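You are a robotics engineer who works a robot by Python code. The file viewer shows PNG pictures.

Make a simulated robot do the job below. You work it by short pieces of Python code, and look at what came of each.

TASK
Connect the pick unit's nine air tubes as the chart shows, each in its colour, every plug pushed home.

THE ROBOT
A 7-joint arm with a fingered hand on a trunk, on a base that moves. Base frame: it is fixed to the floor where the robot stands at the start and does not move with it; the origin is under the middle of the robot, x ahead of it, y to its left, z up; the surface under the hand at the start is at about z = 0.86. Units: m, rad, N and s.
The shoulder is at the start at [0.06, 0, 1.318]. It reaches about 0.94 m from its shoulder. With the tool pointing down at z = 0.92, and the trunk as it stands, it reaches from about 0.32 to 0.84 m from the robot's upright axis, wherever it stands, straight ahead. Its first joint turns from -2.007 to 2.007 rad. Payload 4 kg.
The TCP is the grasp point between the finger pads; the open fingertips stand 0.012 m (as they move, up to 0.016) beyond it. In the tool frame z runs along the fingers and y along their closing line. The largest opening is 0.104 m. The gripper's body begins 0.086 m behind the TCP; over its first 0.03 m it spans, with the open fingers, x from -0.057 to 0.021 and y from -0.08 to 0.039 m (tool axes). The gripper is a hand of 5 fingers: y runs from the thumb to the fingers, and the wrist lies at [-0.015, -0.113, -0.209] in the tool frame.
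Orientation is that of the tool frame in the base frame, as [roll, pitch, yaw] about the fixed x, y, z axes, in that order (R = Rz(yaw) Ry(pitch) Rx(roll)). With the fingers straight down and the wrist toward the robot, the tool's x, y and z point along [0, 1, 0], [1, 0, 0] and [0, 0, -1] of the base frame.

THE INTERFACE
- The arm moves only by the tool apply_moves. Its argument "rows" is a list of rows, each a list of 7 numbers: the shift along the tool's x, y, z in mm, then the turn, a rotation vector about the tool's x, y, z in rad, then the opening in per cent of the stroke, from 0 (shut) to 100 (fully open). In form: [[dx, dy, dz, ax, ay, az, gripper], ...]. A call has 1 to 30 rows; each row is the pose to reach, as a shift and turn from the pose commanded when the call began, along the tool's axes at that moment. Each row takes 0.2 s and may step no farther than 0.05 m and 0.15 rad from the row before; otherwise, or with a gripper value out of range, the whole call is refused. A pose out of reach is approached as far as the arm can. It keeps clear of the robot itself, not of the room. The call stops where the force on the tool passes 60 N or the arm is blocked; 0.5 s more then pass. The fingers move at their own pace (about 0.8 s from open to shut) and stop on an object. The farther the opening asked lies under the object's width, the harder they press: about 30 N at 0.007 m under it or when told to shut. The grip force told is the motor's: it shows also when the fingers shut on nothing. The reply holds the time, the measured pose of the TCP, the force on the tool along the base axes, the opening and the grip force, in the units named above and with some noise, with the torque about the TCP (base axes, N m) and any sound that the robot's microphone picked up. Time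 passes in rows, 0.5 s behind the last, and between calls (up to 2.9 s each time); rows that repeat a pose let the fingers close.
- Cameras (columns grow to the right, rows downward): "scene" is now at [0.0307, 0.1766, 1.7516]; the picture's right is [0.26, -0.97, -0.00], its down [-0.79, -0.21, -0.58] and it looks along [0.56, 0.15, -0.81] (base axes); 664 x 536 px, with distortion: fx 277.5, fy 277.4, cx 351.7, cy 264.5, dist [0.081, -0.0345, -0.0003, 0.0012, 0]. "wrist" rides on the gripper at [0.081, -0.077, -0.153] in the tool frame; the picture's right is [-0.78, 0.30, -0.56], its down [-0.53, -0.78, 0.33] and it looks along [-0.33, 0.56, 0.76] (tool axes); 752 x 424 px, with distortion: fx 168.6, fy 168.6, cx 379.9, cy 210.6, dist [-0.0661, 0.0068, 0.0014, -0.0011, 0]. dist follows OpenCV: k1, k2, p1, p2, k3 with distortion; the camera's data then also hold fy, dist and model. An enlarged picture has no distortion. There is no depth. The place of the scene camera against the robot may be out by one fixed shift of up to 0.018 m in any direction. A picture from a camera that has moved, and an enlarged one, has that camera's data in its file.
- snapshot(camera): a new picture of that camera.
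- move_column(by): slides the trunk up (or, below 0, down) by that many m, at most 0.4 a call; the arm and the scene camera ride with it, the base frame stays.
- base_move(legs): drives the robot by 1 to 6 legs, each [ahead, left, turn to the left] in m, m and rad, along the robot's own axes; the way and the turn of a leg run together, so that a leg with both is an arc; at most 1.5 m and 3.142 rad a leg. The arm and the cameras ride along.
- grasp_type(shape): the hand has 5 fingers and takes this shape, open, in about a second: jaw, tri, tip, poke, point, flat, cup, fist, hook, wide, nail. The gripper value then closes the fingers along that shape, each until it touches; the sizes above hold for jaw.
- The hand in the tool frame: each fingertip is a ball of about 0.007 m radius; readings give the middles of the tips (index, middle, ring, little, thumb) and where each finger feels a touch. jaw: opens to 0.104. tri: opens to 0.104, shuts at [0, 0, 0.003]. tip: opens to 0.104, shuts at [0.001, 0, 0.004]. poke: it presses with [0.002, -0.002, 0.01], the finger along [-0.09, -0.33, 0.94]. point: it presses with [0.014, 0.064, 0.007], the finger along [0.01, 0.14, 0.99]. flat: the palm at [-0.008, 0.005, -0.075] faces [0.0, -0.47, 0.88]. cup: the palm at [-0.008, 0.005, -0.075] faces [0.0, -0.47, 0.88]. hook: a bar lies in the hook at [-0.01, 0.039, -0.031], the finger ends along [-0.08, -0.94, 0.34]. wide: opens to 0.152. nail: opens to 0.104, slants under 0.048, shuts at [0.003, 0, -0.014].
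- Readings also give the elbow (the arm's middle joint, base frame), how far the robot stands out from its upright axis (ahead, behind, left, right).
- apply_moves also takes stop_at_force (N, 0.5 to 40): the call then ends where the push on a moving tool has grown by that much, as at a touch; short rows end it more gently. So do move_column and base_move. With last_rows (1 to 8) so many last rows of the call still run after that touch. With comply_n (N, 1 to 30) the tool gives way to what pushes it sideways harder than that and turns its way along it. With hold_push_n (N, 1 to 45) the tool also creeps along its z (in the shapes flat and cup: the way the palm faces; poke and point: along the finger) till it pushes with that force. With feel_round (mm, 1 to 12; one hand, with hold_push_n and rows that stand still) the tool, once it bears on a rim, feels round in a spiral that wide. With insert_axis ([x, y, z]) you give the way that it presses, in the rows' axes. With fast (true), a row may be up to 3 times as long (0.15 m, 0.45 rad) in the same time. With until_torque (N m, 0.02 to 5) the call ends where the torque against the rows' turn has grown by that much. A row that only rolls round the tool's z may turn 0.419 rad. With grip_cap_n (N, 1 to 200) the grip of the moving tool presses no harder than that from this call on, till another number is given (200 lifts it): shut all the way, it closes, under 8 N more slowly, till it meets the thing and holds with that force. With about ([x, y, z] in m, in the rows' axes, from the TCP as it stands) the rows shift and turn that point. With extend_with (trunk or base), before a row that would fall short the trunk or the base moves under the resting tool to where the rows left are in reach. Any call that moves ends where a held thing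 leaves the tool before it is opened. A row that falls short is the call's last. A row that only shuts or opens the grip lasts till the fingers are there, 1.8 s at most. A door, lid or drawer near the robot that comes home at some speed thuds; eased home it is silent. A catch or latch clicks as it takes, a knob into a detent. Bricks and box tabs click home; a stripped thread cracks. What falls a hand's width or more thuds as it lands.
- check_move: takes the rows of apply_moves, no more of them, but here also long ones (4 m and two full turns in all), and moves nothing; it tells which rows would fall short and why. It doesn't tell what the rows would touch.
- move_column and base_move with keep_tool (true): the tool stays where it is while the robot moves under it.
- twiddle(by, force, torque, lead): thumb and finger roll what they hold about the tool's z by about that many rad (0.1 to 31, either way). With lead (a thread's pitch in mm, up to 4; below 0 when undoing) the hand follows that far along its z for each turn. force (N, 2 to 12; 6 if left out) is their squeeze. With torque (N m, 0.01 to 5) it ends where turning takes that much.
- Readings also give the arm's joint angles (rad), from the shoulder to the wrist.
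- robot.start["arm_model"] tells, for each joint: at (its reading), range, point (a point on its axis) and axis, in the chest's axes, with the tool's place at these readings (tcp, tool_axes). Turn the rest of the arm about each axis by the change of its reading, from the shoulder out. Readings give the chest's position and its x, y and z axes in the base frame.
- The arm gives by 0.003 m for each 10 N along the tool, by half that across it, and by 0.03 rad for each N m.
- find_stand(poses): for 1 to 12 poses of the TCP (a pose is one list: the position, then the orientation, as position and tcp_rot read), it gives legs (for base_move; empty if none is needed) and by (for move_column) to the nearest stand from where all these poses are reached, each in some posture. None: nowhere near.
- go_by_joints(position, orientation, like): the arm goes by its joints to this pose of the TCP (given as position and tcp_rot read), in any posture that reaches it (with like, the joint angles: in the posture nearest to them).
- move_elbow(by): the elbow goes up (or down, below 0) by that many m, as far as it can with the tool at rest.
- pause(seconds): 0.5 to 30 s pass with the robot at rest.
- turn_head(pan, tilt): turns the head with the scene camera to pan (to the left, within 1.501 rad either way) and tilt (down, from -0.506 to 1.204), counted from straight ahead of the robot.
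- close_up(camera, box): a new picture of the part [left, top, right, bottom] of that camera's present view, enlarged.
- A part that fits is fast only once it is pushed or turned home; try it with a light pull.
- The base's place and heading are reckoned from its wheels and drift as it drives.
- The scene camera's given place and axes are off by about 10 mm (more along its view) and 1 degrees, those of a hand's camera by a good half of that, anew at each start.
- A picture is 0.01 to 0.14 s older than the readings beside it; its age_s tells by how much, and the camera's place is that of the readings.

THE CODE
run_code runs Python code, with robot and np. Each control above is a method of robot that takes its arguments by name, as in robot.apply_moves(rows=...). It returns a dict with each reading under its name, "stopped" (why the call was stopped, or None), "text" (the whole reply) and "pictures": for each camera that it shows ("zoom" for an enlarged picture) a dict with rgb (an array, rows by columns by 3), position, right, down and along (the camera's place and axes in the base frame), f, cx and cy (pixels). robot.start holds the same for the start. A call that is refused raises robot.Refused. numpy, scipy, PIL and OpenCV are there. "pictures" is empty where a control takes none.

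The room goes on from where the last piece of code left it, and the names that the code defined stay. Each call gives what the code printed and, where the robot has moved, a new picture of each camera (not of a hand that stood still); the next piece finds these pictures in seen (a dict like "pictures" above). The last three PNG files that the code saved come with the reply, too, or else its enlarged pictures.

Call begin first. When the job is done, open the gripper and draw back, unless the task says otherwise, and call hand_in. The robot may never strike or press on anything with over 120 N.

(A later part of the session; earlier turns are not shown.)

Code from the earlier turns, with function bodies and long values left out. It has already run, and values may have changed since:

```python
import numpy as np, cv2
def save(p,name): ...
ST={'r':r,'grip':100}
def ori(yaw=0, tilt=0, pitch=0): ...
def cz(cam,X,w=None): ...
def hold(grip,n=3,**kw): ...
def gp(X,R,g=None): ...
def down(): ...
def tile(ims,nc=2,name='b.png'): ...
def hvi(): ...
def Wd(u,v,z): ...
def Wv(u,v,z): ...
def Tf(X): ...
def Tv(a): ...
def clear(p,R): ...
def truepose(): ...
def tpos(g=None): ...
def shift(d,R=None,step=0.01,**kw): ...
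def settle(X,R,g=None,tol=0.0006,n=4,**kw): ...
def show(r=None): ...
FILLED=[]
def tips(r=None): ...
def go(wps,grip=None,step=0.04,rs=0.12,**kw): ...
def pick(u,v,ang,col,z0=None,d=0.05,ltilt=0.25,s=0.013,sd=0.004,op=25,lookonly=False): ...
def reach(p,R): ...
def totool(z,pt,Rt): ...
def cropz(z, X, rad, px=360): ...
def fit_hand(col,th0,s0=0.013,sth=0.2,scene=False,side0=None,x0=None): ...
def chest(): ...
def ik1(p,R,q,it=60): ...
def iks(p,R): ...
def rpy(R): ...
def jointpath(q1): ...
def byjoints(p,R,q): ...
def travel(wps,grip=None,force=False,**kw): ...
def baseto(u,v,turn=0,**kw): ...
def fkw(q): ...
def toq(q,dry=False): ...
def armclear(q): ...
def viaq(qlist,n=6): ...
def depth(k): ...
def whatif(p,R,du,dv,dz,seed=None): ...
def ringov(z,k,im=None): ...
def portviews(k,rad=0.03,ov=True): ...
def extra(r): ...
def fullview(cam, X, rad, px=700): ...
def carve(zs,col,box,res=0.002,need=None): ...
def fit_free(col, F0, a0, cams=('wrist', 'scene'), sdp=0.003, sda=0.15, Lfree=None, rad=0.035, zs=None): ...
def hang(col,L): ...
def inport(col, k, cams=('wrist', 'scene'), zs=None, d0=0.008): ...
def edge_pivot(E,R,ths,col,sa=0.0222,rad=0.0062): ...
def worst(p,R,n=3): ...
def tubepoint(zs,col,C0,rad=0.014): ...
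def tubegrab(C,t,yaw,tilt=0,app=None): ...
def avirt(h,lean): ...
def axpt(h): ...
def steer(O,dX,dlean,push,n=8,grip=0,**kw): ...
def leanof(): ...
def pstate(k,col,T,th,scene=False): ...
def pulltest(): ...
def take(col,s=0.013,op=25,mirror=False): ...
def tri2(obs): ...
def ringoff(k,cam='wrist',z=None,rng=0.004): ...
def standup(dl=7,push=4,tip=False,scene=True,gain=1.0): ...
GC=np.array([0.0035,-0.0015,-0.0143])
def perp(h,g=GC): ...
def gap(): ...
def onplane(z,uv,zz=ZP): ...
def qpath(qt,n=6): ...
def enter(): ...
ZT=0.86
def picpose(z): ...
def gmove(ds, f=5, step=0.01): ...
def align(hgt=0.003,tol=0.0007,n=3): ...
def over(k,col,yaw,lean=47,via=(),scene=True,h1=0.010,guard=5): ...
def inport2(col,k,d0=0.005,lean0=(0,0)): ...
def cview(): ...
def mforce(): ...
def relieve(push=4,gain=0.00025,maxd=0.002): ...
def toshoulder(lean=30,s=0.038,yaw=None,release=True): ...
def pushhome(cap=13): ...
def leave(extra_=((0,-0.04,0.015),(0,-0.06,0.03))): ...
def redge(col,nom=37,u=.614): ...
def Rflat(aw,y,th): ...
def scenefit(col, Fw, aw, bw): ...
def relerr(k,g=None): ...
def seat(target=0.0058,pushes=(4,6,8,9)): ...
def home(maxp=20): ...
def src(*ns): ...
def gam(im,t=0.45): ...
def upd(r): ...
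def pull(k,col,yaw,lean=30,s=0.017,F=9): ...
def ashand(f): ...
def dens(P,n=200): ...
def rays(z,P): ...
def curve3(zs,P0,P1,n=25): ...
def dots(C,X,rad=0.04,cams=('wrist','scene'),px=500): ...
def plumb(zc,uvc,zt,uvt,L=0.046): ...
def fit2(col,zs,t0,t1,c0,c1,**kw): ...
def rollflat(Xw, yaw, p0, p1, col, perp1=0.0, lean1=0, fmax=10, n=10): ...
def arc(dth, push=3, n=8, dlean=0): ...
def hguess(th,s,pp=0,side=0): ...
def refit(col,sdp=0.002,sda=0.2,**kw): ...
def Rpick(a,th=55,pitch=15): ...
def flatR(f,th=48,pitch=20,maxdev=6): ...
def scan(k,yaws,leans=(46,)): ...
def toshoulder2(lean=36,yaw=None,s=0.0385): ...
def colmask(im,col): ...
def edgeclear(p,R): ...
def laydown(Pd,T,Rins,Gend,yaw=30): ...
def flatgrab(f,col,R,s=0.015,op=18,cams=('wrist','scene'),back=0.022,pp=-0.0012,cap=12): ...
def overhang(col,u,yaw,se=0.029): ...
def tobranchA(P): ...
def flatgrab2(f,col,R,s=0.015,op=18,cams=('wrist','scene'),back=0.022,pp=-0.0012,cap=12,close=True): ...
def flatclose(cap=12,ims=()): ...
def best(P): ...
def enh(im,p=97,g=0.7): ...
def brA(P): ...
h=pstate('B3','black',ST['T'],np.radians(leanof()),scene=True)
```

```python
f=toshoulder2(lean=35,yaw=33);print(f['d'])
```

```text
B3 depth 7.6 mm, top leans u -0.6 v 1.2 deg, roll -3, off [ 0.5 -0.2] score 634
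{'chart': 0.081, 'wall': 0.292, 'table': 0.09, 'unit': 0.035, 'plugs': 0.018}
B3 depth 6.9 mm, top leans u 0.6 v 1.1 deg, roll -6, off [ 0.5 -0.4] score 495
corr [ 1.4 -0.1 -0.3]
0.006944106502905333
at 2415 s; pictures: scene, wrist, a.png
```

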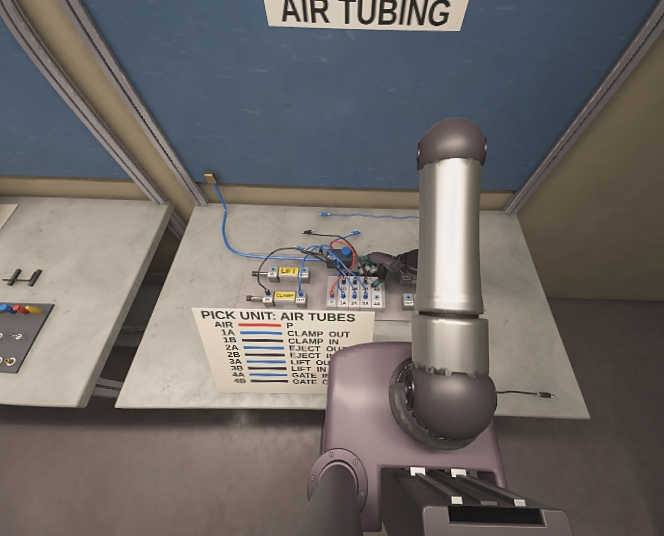

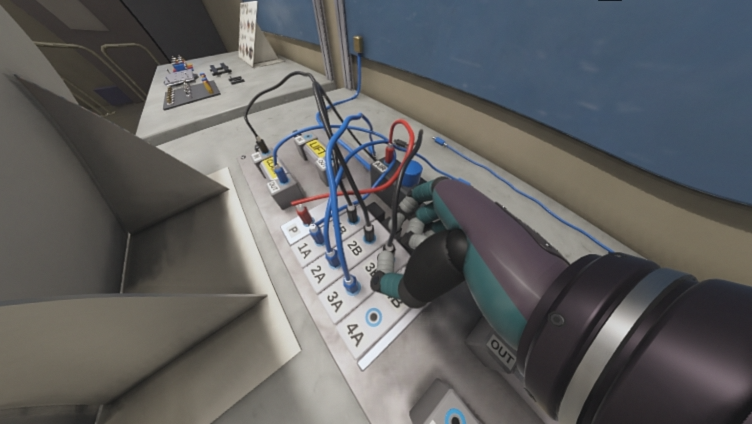

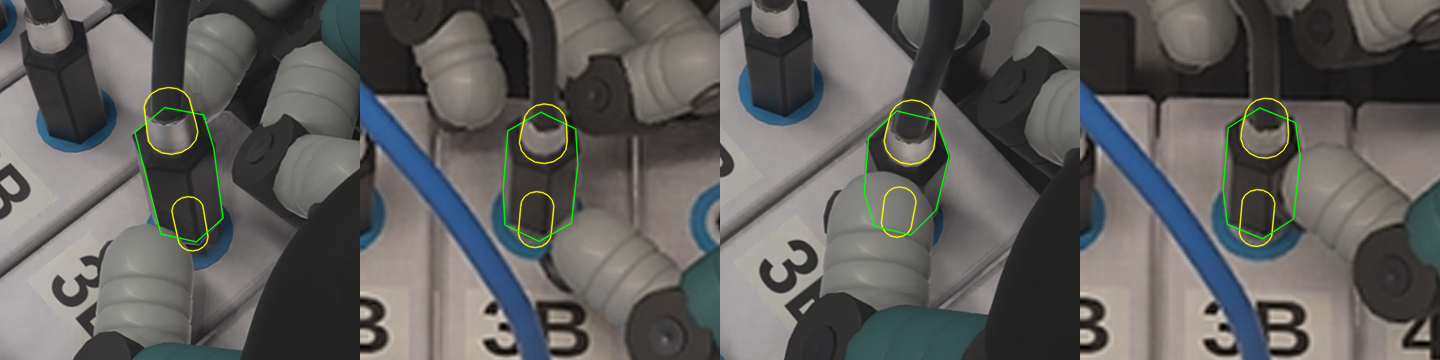

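```python
ok=pushhome();print(ok)
if ok:
    leave(extra_=((.01,-.04,.01),(.01,-.05,.04),(0,-.03,.08)));print(FILLED)
    z=fullview('scene',Wd(.68,.15,.9),0.25);save(z['rgb'],'a.png')
```

```text
w 0.0002 gf 12.9 F [-0.8, 0.7, 1.6] i [5.3, 3.8, -12.3] t [2.4, -11.5, -15.0] touch None None 
gap 15.80474612260507
4 None [] gap 15.3 [ 2.   1.4 41.2] [0.7 0.8 3. ]
8 None [] gap 14.7 [ 3.   1.2 40.6] [-0.3  0.5  4.7]
12 None [] gap 14.3 [ 3.   2.1 38. ] [0.6 0.2 8.4]
15 None [] gap 14.4 [ 3.5  2.4 38.3] [-0.7 -0.8 11.1]
  !! 2423.2 heard: snap
18 None ['heard: snap'] gap 14.4 [ 2.4  0.4 34. ] [-0.7 -0.2  9.1]
w 0.0012 gf 12.9 F [-0.5, -0.5, 9.1] i [3.6, 3.5, -14.4] t [3.3, -10.8, -16.4] touch None [-0.8, -8.2, -9.4] 
True
G [ 0.6362 -0.0457  1.0823] F [0.2, 0.2, -0.9] elbow [ 0.516 -0.046  1.526] arm-chart 0.224 q [0.162, 0.911, -0.461, 1.813, -1.819, -1.297, 1.306] 
['AIR', 'P', 'CO', 'A1', 'CI', 'B1', 'A2', 'B2', 'A3', 'B3']
at 2437 s; pictures: scene, wrist, b.png, a.png
```

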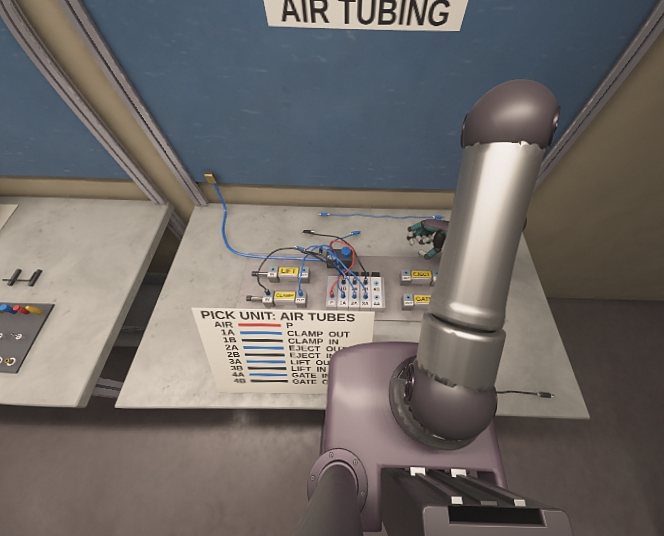

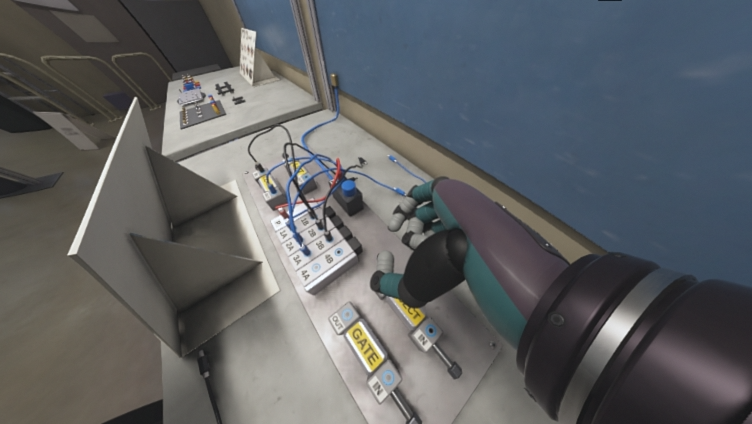

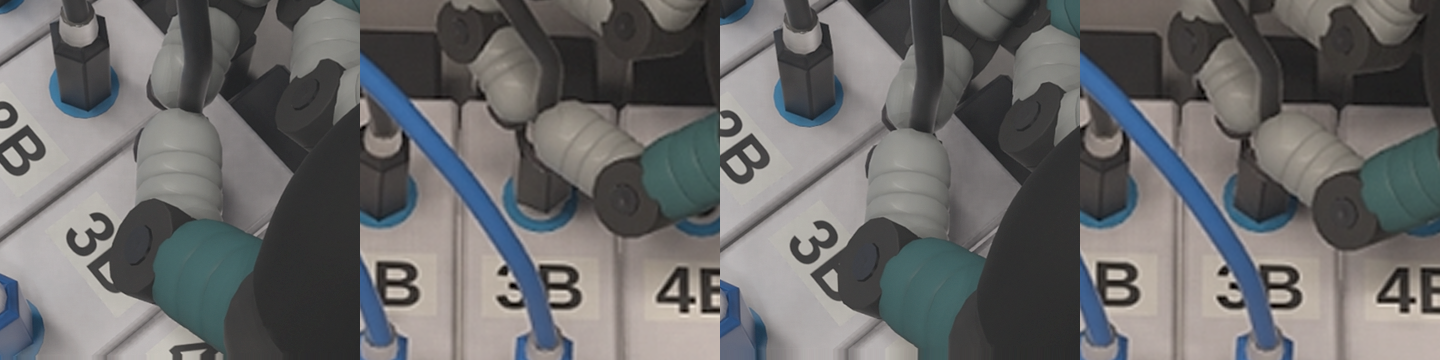

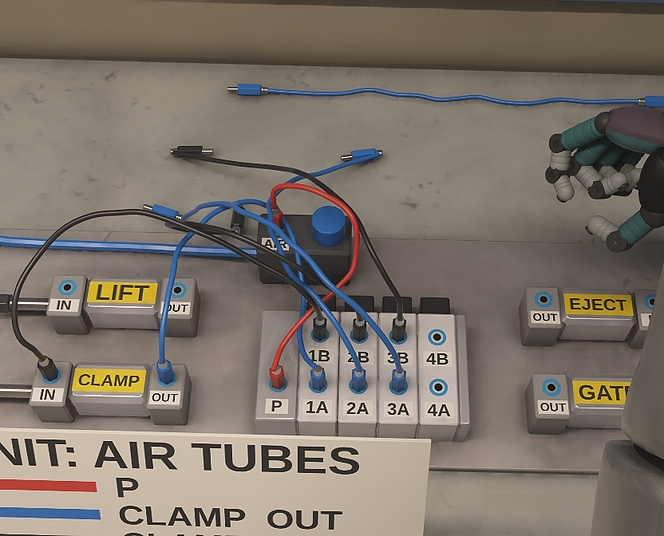

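```python
travel([gp(Wd(.80,-.2,1.0),ori(0,0,np.radians(15)))],grip=100,step=0.03);r=hold(100,4);ft=np.array(r['fingertips']);print((ft*1000).round(1));show()
IT=ft[0].copy();R=ori(0,0,np.radians(15));P=gp(Wd(.946,-.205,.90),R,IT);print(clear(*P),reach(*P),brA(P))
z=fullview('wrist',Wd(.94,-.2,.89),0.09);z2=fullview('scene',Wd(.94,-.2,.89),0.09);tile([z['rgb'],z2['rgb']],2)
```

```text
[[  0.   56.9   4.2]
 [ -8.9  -3.3 -47.9]
 [-24.8  -7.2 -55.2]
 [-35.3  -9.1 -62.5]
 [  0.4 -59.9   2.7]]
G [ 0.7987 -0.1996  1.0022] F [-0.1, -0.1, -0.6] elbow [0.571 0.002 1.434] arm-chart 0.201 q [-0.014, 1.211, -0.71, 1.344, -1.785, -0.723, 1.897] 
{'chart': 0.426, 'wall': 0.011, 'table': 0.058, 'unit': 0.135, 'plugs': 0.321} 0.6523512815942607 [[0.29, 1.45, -0.18, 0.75, -2.65, -0.62, 2.51]]
at 2441 s; pictures: scene, wrist, b.png
```

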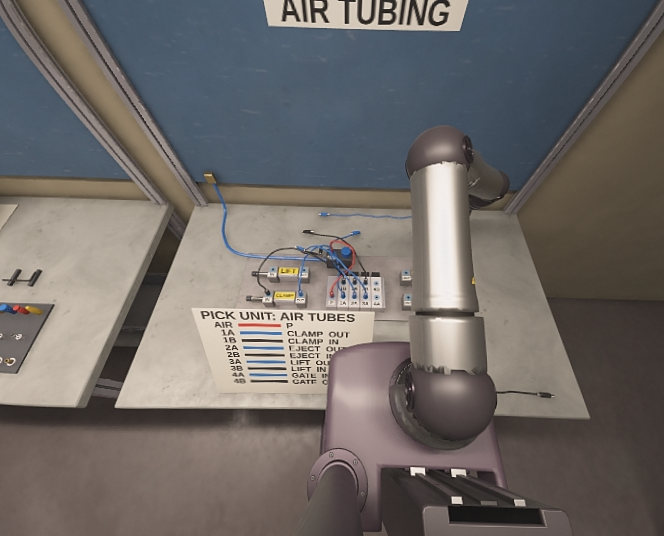

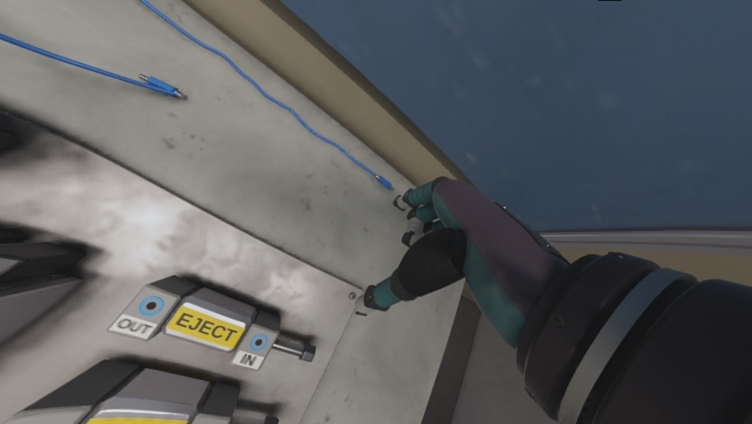

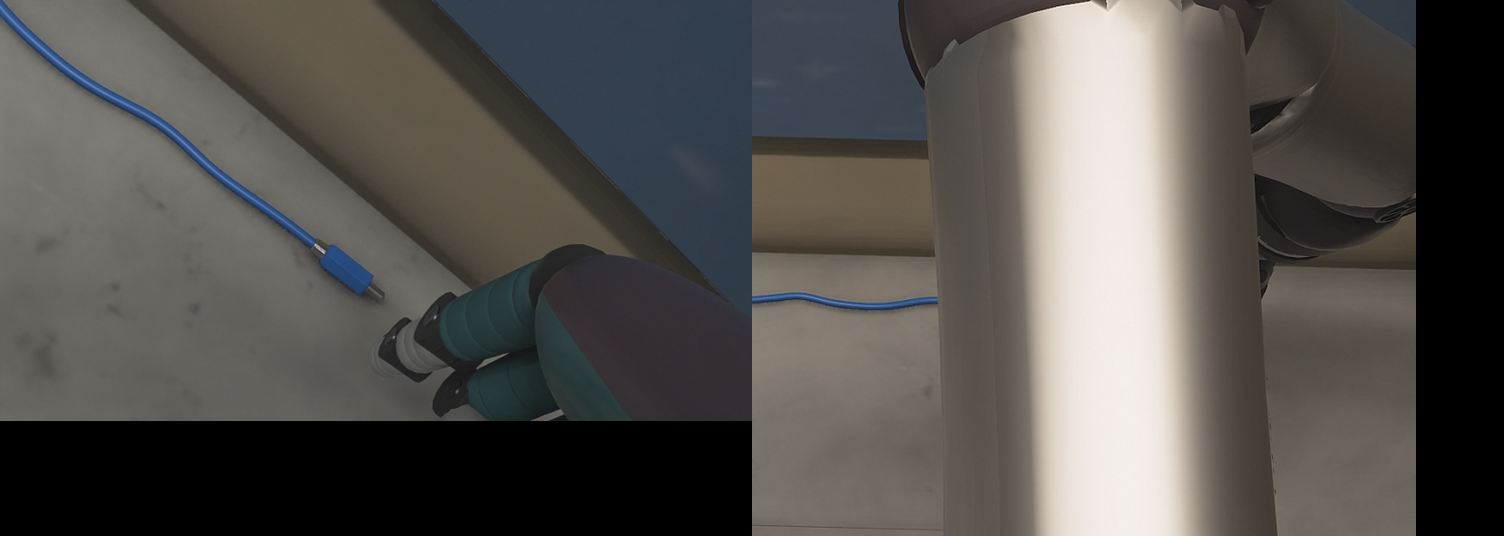

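```python
Xp=onplane(z,(346,271));print('plug',Xp,'table edge',onplane(z,(330,165),ZT))
print('panel bottom (wrist ray at u=.97..1.0):')
Rc=np.array([z['right'],z['down'],z['along']]);d=Tv(Rc.T@np.array([(560-z['cx'])/z['f'],(125-z['cy'])/z['f'],1]));o=Tf(np.array(z['position']))
Rc2=np.array([z2['right'],z2['down'],z2['along']]);d2=Tv(Rc2.T@np.array([(100-z2['cx'])/z2['f'],(138-z2['cy'])/z2['f'],1]));o2=Tf(np.array(z2['position']))
for uu in (.96,.97,.98,1.0): print(uu,round(o[2]+d[2]*(uu-o[0])/d[0],4),round(o2[2]+d2[2]*(uu-o2[0])/d2[0],4))
R=ori(0,0,np.radians(15));u0=Xp[0]+0.0165;v0=Xp[1]+0.003
r=go([gp(Wd(u0-.03,v0,.915),R,IT),gp(Wd(u0,v0,.888),R,IT)],step=0.012,stop_at_force=3);show()
z=fullview('wrist',Wd(.93,-.2,.875),0.04);save(z['rgb'],'a.png');print(Tf(tpos(IT)))
```

```text
plug [ 0.9276 -0.2078  0.866 ] table edge [ 0.9755 -0.1743  0.86  ]
panel bottom (wrist ray at u=.97..1.0):
0.96 0.9867 0.9868
0.97 0.9787 0.9768
0.98 0.9707 0.9668
1.0 0.9547 0.9469
G [ 0.8969 -0.2035  0.9188] F [0.0, 0.3, 0.4] elbow [ 0.592 -0.035  1.305] arm-chart 0.153 q [0.091, 1.587, -0.785, 0.724, -1.869, -0.782, 2.286] 
[ 0.9484 -0.2046  0.8857]
at 2446 s; pictures: scene, wrist, a.png
```

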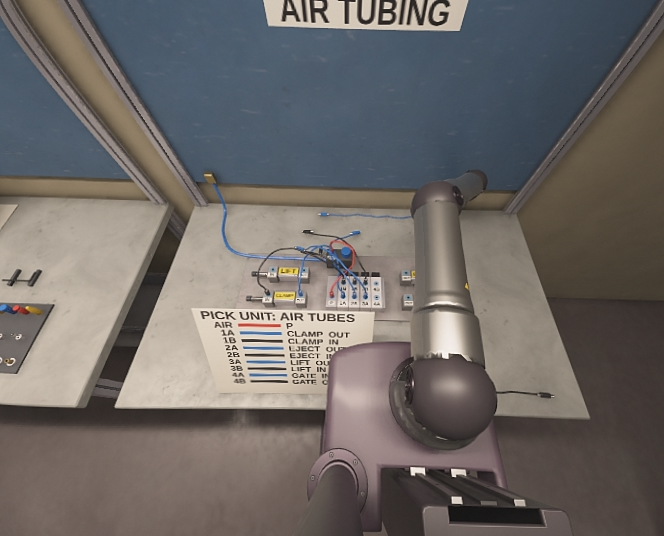

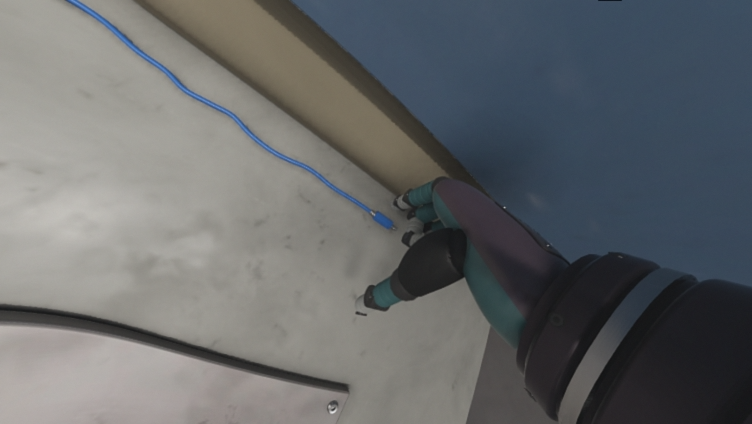

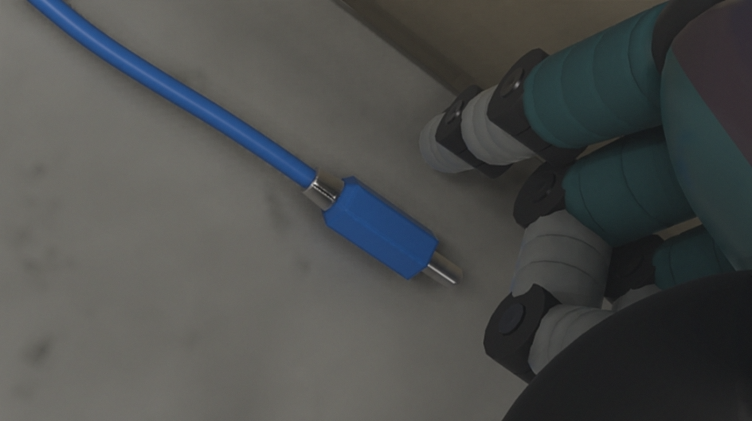

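```python
settle(Wd(u0+.001,v0+0.002,.876),R,g=IT,stop_at_force=3,n=2)
r=shift(np.array([0,0,-0.010]),step=0.0015,stop_at_force=1.5);print((r['stopped'] or '')[:20],Tf(tpos(IT)))
shift(np.array([0,0,0.0015]),step=0.002);print(Tv(mforce()).round(1))
r=shift(Wv(-0.055,0,0),step=0.005,stop_at_force=3);print((r['stopped'] or '')[:20],Tf(tpos(IT)))
shift(Wv(0.004,0,0.03),step=0.01)
z=fullview('wrist',Wd(.88,-.2,.866),0.06);save(z['rgb'],'a.png')
```

```text
[ 0.9474 -0.2022  0.8655]
[ 0.2 -0.5  0.4]
 [ 0.8898 -0.2031  0.8668]
at 2455 s; pictures: scene, wrist, a.png
```

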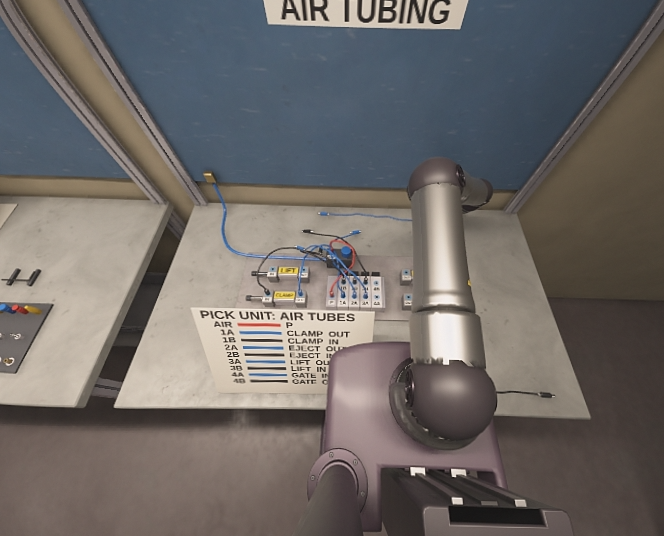

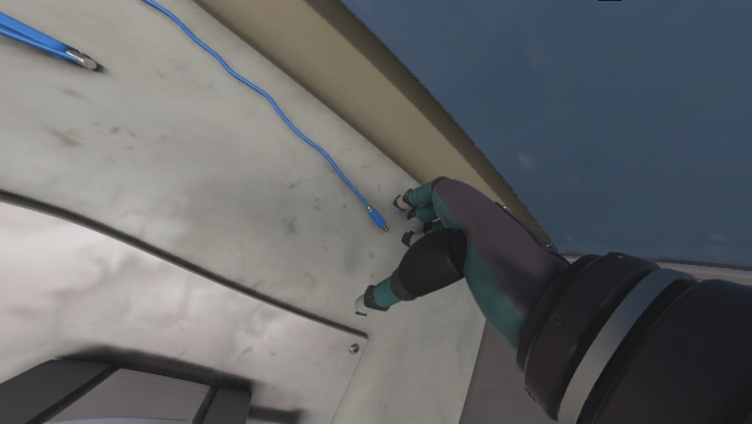

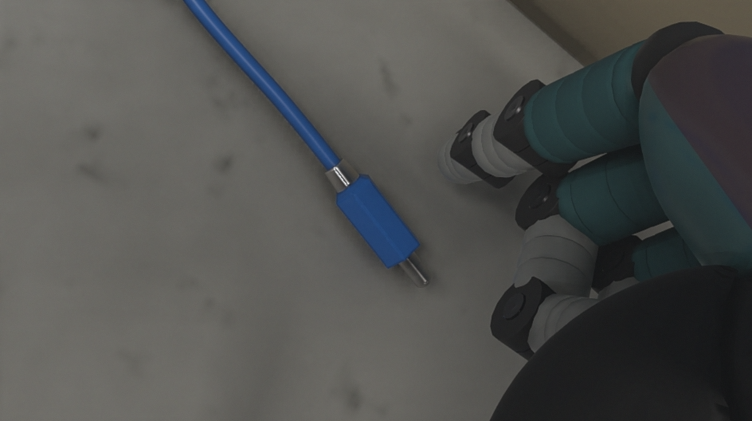

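```python
A=onplane(z,(425,282));B=onplane(z,(338,172));M=onplane(z,(378,222));ang=np.degrees(np.arctan2(*(A-B)[[1,0]]));print(M,ang)
gmove([(-0.02,0,0.03)],f=4)
pick(M[0],M[1],ang,'blue',lookonly=True,sd=.004)
```

```text
[ 0.877  -0.2017  0.866 ] -108.06412309917634
fit mid [ 0.8767 -0.2015  0.866 ] ang -108.2 el 0.0 score 0.96 395
at 2459 s; pictures: scene, wrist, b.png
```

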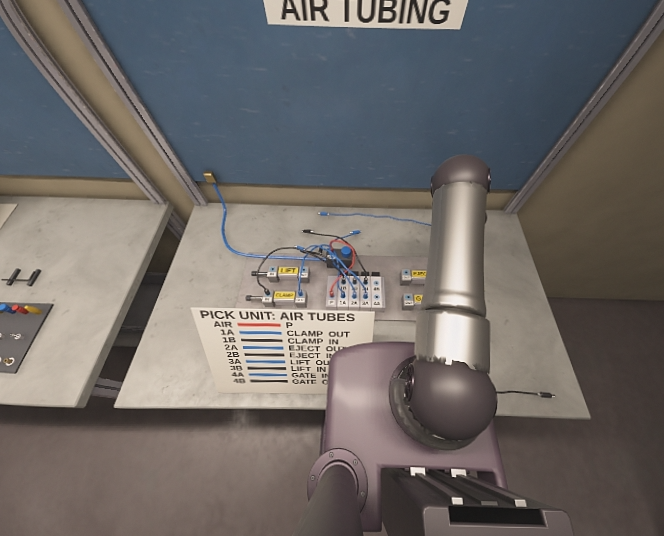

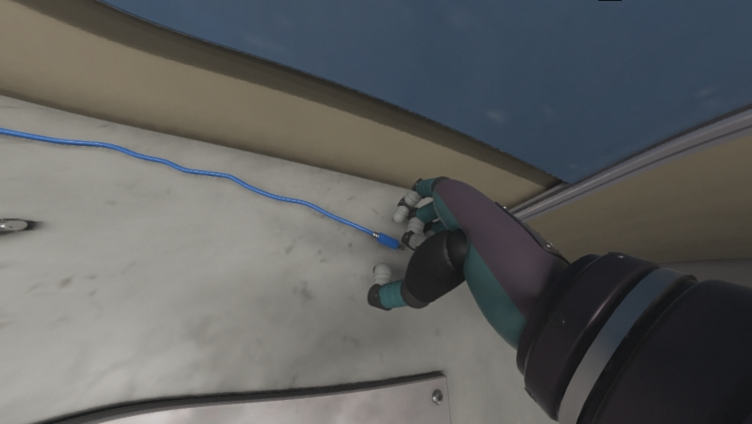

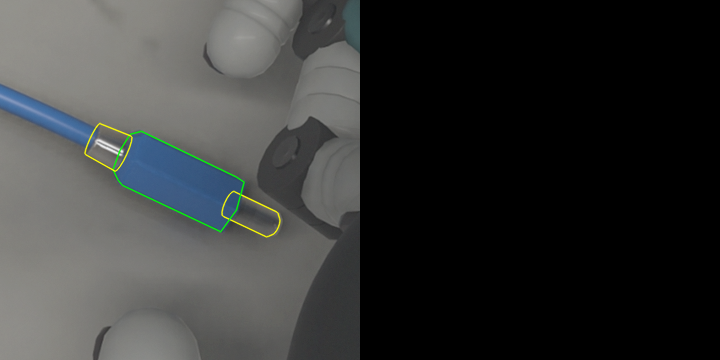

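```python
take('blue');h=ST['h'];print(np.round(perp(h),4));O=axpt(h)
wp=[gp(Wd(.865,-.23,.885),ori(np.radians(-18)),O),gp(Wd(.80,-.38,.885),ori(np.radians(-20)),O),gp(Wd(.70,-.47,.88),ori(np.radians(-22)),O),gp(Wd(.685,-.53,.877),ori(np.radians(-18)),O)]
print([round(reach(*p),3) for p in wp])
travel(wp,step=0.02,stop_at_force=4);tips();show()
h=fit_hand('blue',h['th'],s0=h['s']);ST['h']=h;tile([h['im'],hvi()],4)
```

```text
w 0.0091 gf 4.6 F [-0.6, -0.9, 3.9] i [3.3, 10.4, -14.1] t [2.8, -14.1, -14.6] touch [3.8, 7.2, -12.3] [3.1, -7.8, -13.6] 
G-C [ 0.5 -1.1  0.6]
w 0.0062 gf 4.8 F [0.5, 0.3, -1.2] i [2.4, 8.9, -12.9] t [2.5, -13.1, -14.5] touch [0.6, 4.0, -9.2] [1.0, -7.2, -10.0] 
w 0.0062 gf 8.1 F [-0.2, -0.5, -0.4] i [4.2, 8.9, -12.7] t [2.5, -13.1, -14.5] touch [1.4, 3.2, -9.2] [1.8, -7.9, -9.7] 
hand fit: s 11.6 theta 98.8 side -1.8 roll 27.6 off [-0.6 -0.6  3.9] tip [-20.5  -3.4 -13.3] score 559 spread 0.1mm 
[ 0.0047  0.0116 -0.0012]
[np.float64(0.597), np.float64(0.614), np.float64(0.608), np.float64(0.651)]
w 0.0062 gf 8.2 F [-0.1, 0.8, 0.0] i [4.1, 9.6, -14.0] t [2.5, -13.1, -14.5] touch [1.7, 3.7, -9.6] [2.4, -7.7, -10.5] 
G [ 0.6877 -0.532   0.882 ] F [-0.1, 0.8, 0.0] elbow [ 0.498 -0.242  1.282] arm-chart 0.204 q [0.752, 1.648, -0.667, 0.742, -1.442, -0.738, 1.587] 
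hand fit: s 11.5 theta 98.1 side -1.5 roll 28.3 off [-0.6 -1.   4.5] tip [-20.6  -3.3 -13.1] score 491 spread 0.2mm
at 2489 s; pictures: scene, wrist, b.png
```

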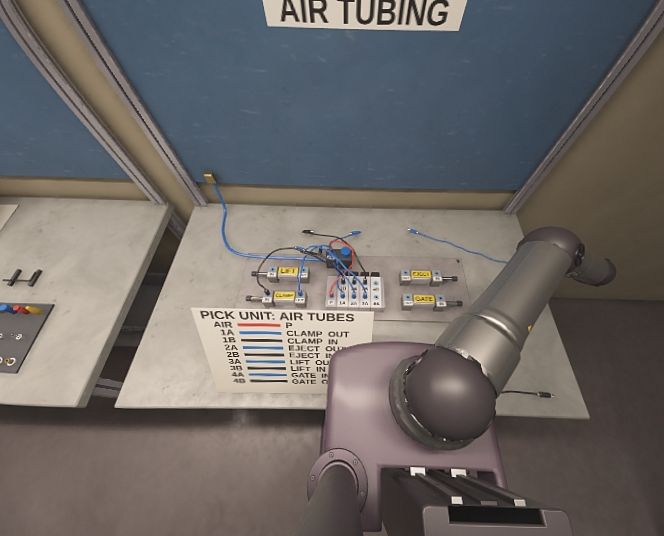

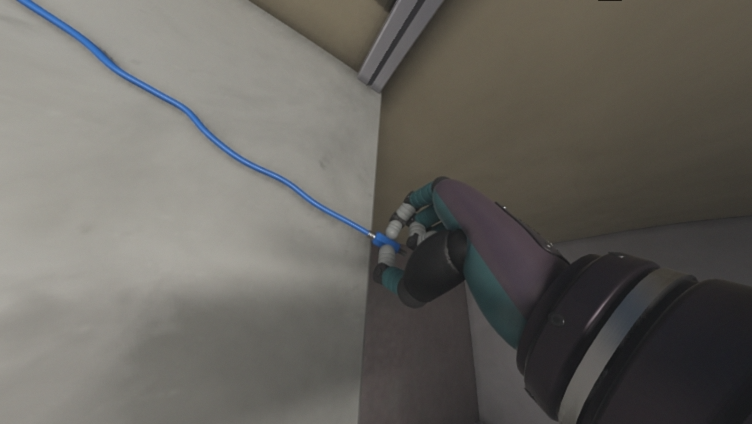

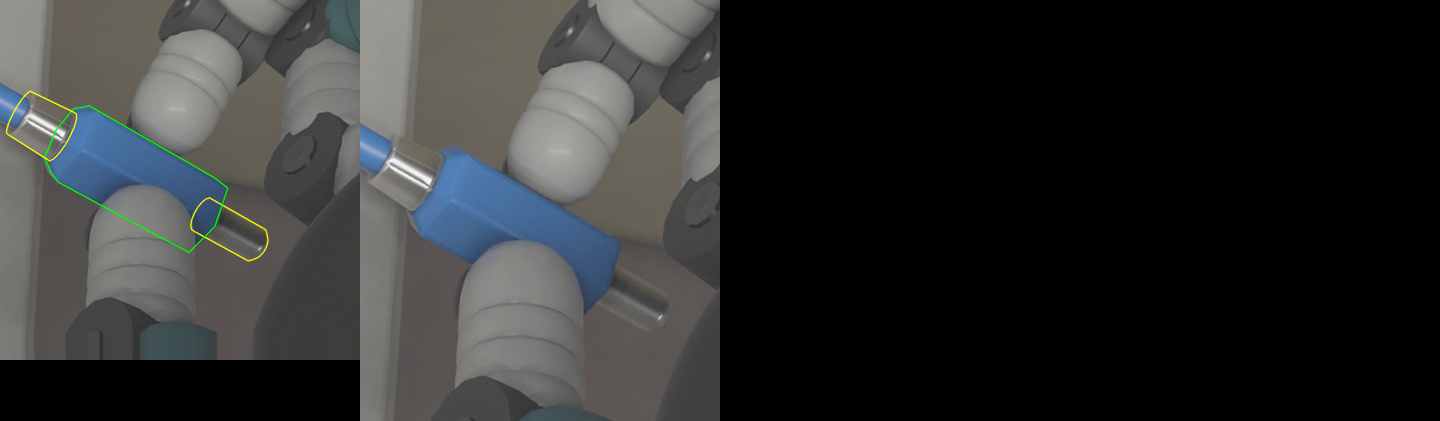

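```python
FP=overhang('blue',.685,-21,se=0.031)
R=flatR(FP,44,22,maxdev=6)
gmove([(0,0,0.03)],f=4)
travel([gp(FP['Fw']-.015*FP['aw']+[0,0,.05],R,GC)],grip=20)
FP=fit_free('blue',FP['Fw'],FP['aw'],sdp=0.0015,sda=0.05);print('F',Tf(FP['Fw']),'a',Tv(FP['aw']).round(3));tile([enh(i) for i in FP['ims']]+[enh(cropz(cz('wrist',FP['Fw']-.012*FP['aw']),FP['Fw']-.012*FP['aw'],0.025)['rgb'])],4,'a.png')
for th in (40,43,46):
    R=flatR(FP,th,22,maxdev=6);X=FP['Fw']-.015*FP['aw'];print(th,edgeclear(*gp(X,R,GC)),'reach %.3f'%reach(*gp(X,R,GC)))
```

```text
[0.7 0.4 2.4]
free fit: tip [ 0.6782 -0.5632  0.8578] axis [-0.32 -0.93 -0.15] Lfree 41.1 score 183 spread 1.7
F [ 0.6821 -0.552   0.8597] a [-0.32  -0.935 -0.155] b [ 0.41 -0.28  0.87]
flat pitch 28, used 22
free fit: tip [ 0.6779 -0.5632  0.8566] axis [-0.32 -0.94 -0.15] Lfree 50.3 score 705 spread 1.0
F [ 0.6817 -0.5519  0.8584] a [-0.32  -0.935 -0.15 ]
flat pitch 30, used 24
40 [(3, 0.0046), (4, 0.0053)] reach 0.655
flat pitch 30, used 24
43 [(3, 0.0056), (4, 0.0069)] reach 0.659
flat pitch 30, used 24
46 [(3, 0.0066), (1, 0.0075)] reach 0.663
at 2502 s; pictures: scene, wrist, b.png, a.png
```

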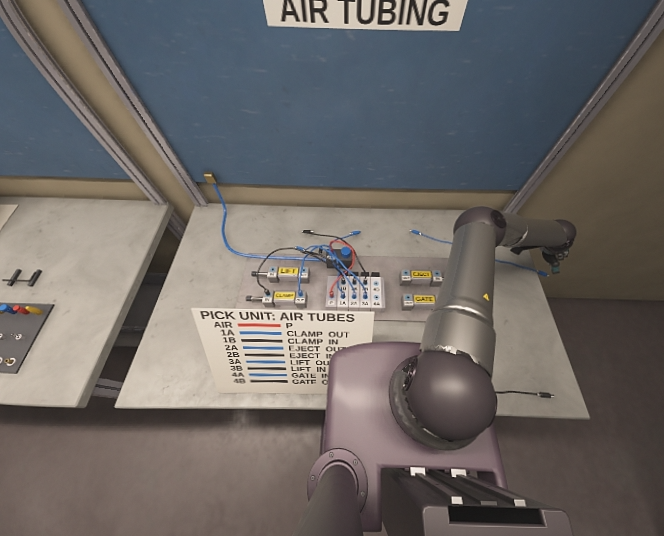

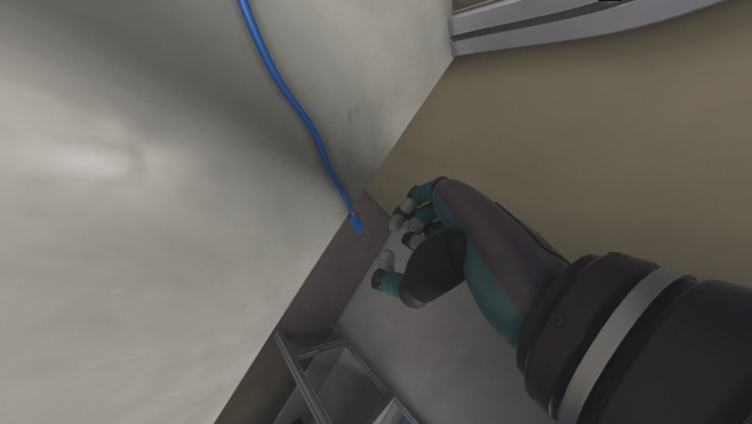

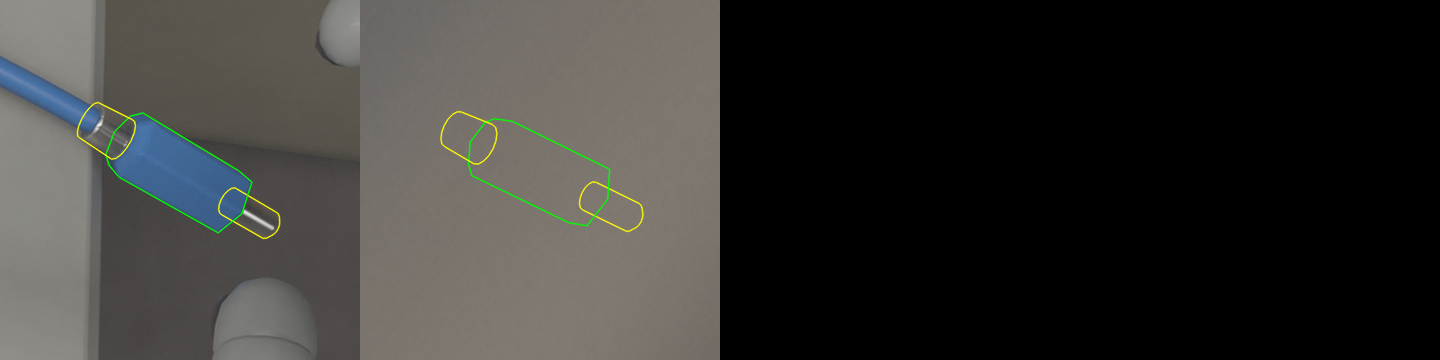

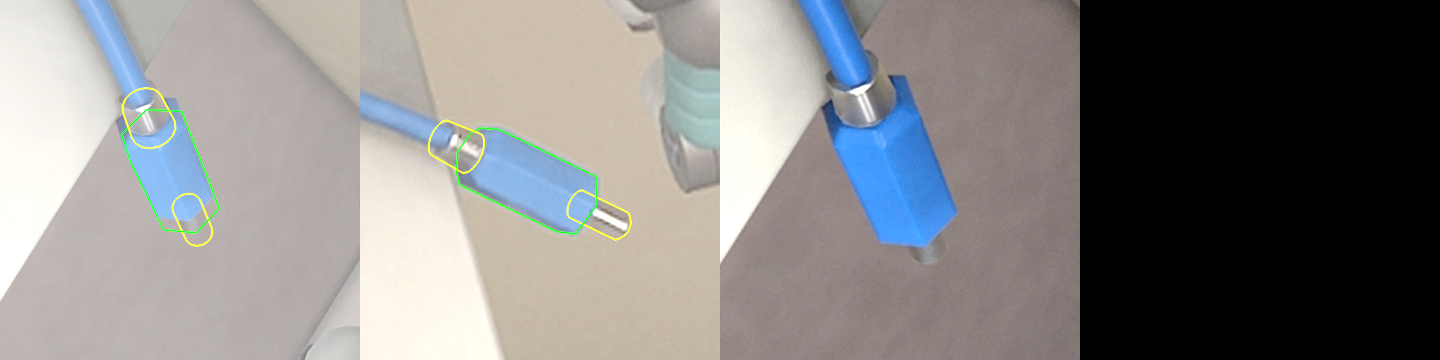

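```python
R=flatR(FP,44,24,maxdev=6)
flatgrab2(FP,'blue',R,s=.015,pp=-.0005,close=False,op=16);print(Tv(mforce()))
save(enh(hvi()),'a.png')
```

```text
flat pitch 30, used 24
{'chart': 0.501, 'wall': 0.211, 'table': -0.021, 'unit': 0.11, 'plugs': 0.434} reach 0.660
G [ 0.6942 -0.5426  0.8792] F [-0.2, -0.5, -0.3] elbow [ 0.551 -0.15   1.227] arm-chart 0.157 q [0.44, 1.81, -1.171, 0.682, -1.89, -0.553, 2.054] 
free fit: tip [ 0.6762 -0.5637  0.8575] axis [-0.38 -0.92 -0.08] Lfree 12.5 score 435 spread 0.9
moved [-0.  -0.9 -0.9]
G-X [ 0.3  0.3 -0.2]
G [ 0.6887 -0.5381  0.8597] F [-0.6, -0.6, 0.3] elbow [ 0.547 -0.149  1.215] arm-chart 0.152 q [0.443, 1.847, -1.169, 0.672, -1.881, -0.524, 2.056] 
[-0.8231 -0.2061  0.3   ]
at 2508 s; pictures: scene, wrist, b.png, a.png
```

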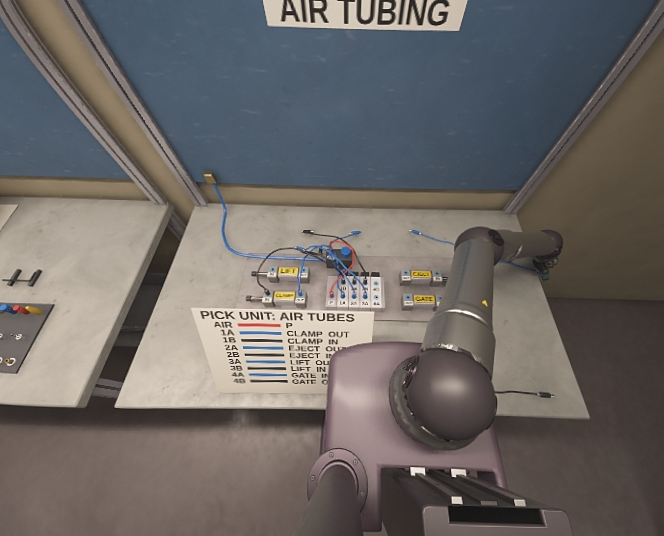

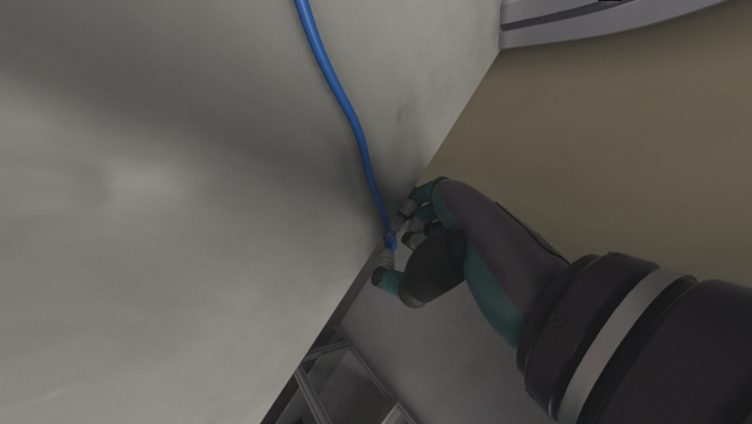

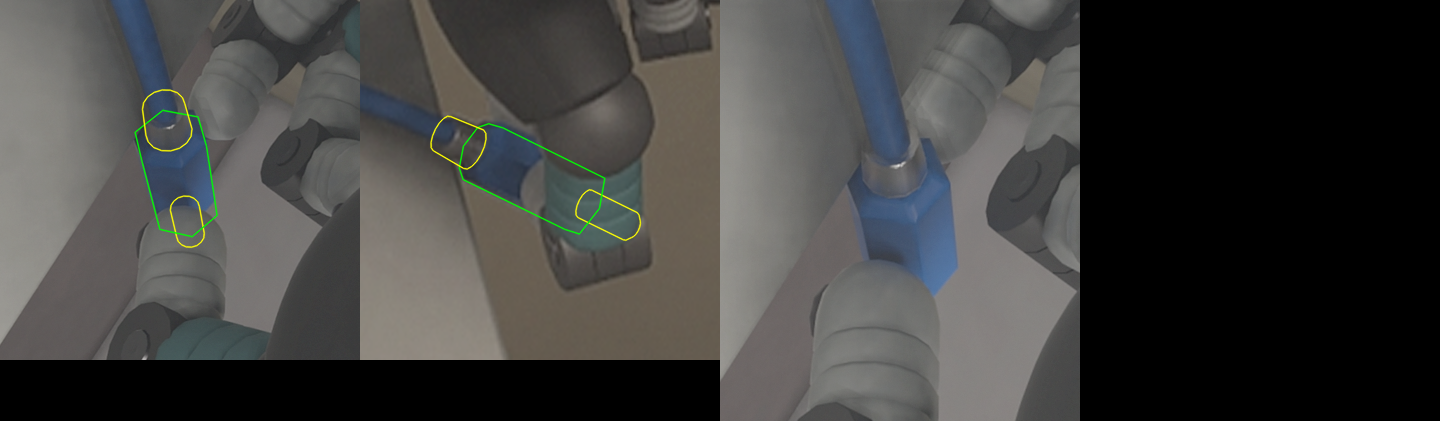

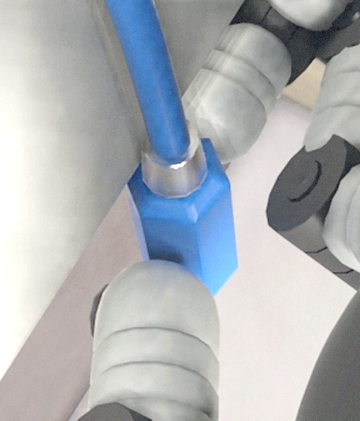

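```python
pt,Rt=truepose();aw=FP['aw'];n=Rt@np.array([0,0,1.]);n-=aw*(n@aw);n/=np.linalg.norm(n)
shift(-0.0008*n+0.0005*aw,step=0.002)
h=flatclose(12);print(gap())
hold(0,3,grip_cap_n=18);tips()
shift(Wv(0,-0.001,0.012),step=0.004,stop_at_force=4);tips()
h=fit_hand('blue',h['th'],s0=h['s'],scene=True);ST['h']=h;print(np.round(perp(h),4),gap());tile([enh(i) for i in h['ims']+[hvi()]],4,'a.png')
```

```text
w 0.0076 gf 3.5 F [-0.6, 0.7, 0.7] i [3.0, 9.7, -12.9] t [3.0, -13.1, -15.8] touch [2.4, 4.9, -12.1] [2.7, -7.0, -13.2] 
w 0.0067 gf 5.2 F [0.2, -0.1, 0.6] i [3.0, 9.7, -12.9] t [2.8, -13.2, -15.0] touch [0.6, 4.3, -10.9] [1.2, -6.9, -13.2] 
hand fit: s 14.7 theta 44.0 side -1.5 roll -0.7 off [0.8 0.2 0.8] tip [-14.8  -2.2   6. ] score 330 spread 0.9mm [-0.2 -0.2]
[ 0.0009  0.0154 -0.    ]
22.996956320348136
w 0.007 gf 8.5 F [-0.2, -0.2, -0.3] i [3.0, 9.7, -12.9] t [2.8, -13.2, -15.0] touch [0.0, 5.0, -10.1] [1.5, -5.4, -10.1] 
w 0.007 gf 7.8 F [-0.4, 0.0, -0.2] i [3.0, 9.7, -12.9] t [2.8, -13.2, -15.0] touch [0.4, 4.7, -9.7] [0.4, -6.2, -11.3] 
hand fit: s 15.4 theta 44.8 side -2.9 roll 0.2 off [0.9 0.6 1. ] tip [-15.5  -2.6   6.5] score 378 spread 0.4mm [-1.  -0.6]
[0.0012 0.0161 0.0004] 22.996956320348136
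at 2513 s; pictures: scene, wrist, b.png, a.png
```

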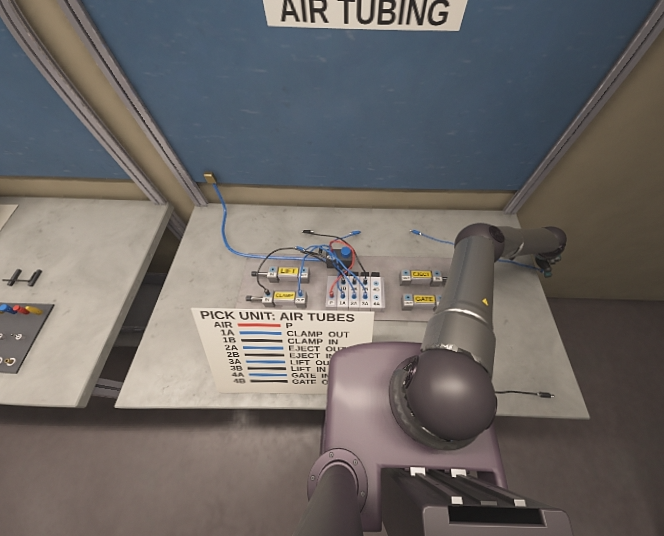

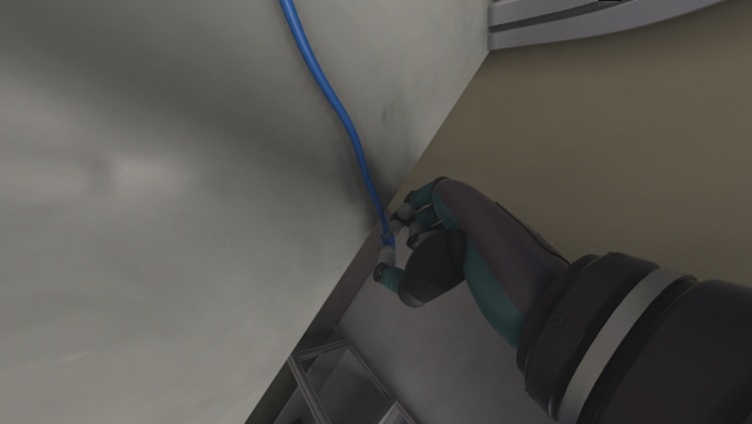

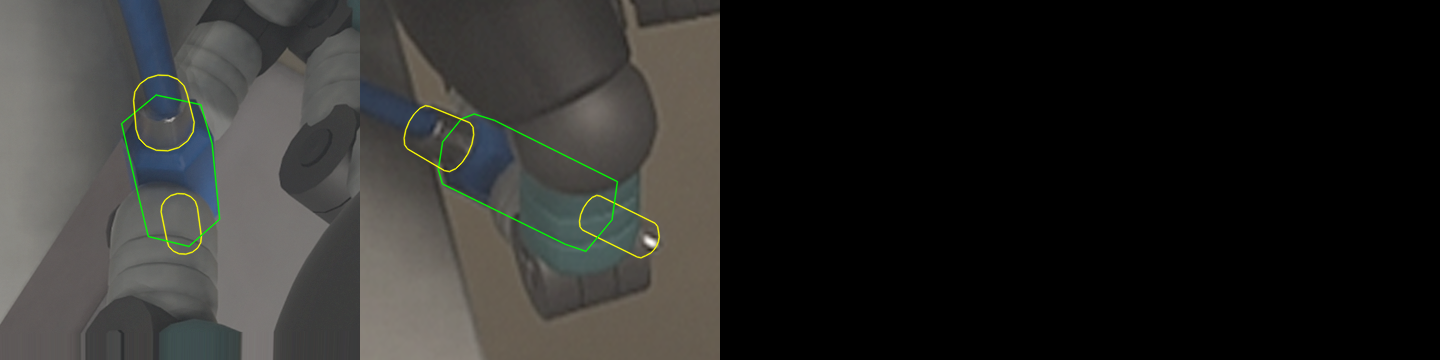

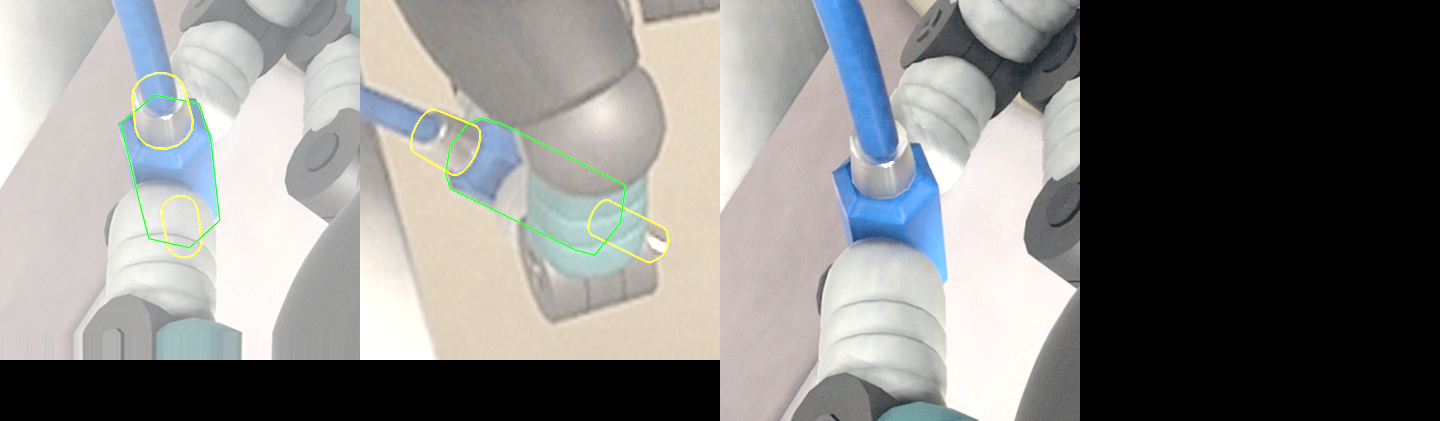

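```python
r=shift(Wv(0,0.0,-0.0115),step=0.002,stop_at_force=1.5);print((r['stopped'] or '')[:20],Tv(mforce()).round(1))
i0=enh(hvi());hold(14,4);i1=enh(hvi());print(Tv(mforce()).round(1))
tile([i0,i1],4)
```

```text
[ 0.3 -0.7  0.6]
[0.1 0.  0. ]
at 2516 s; pictures: scene, wrist, b.png
```

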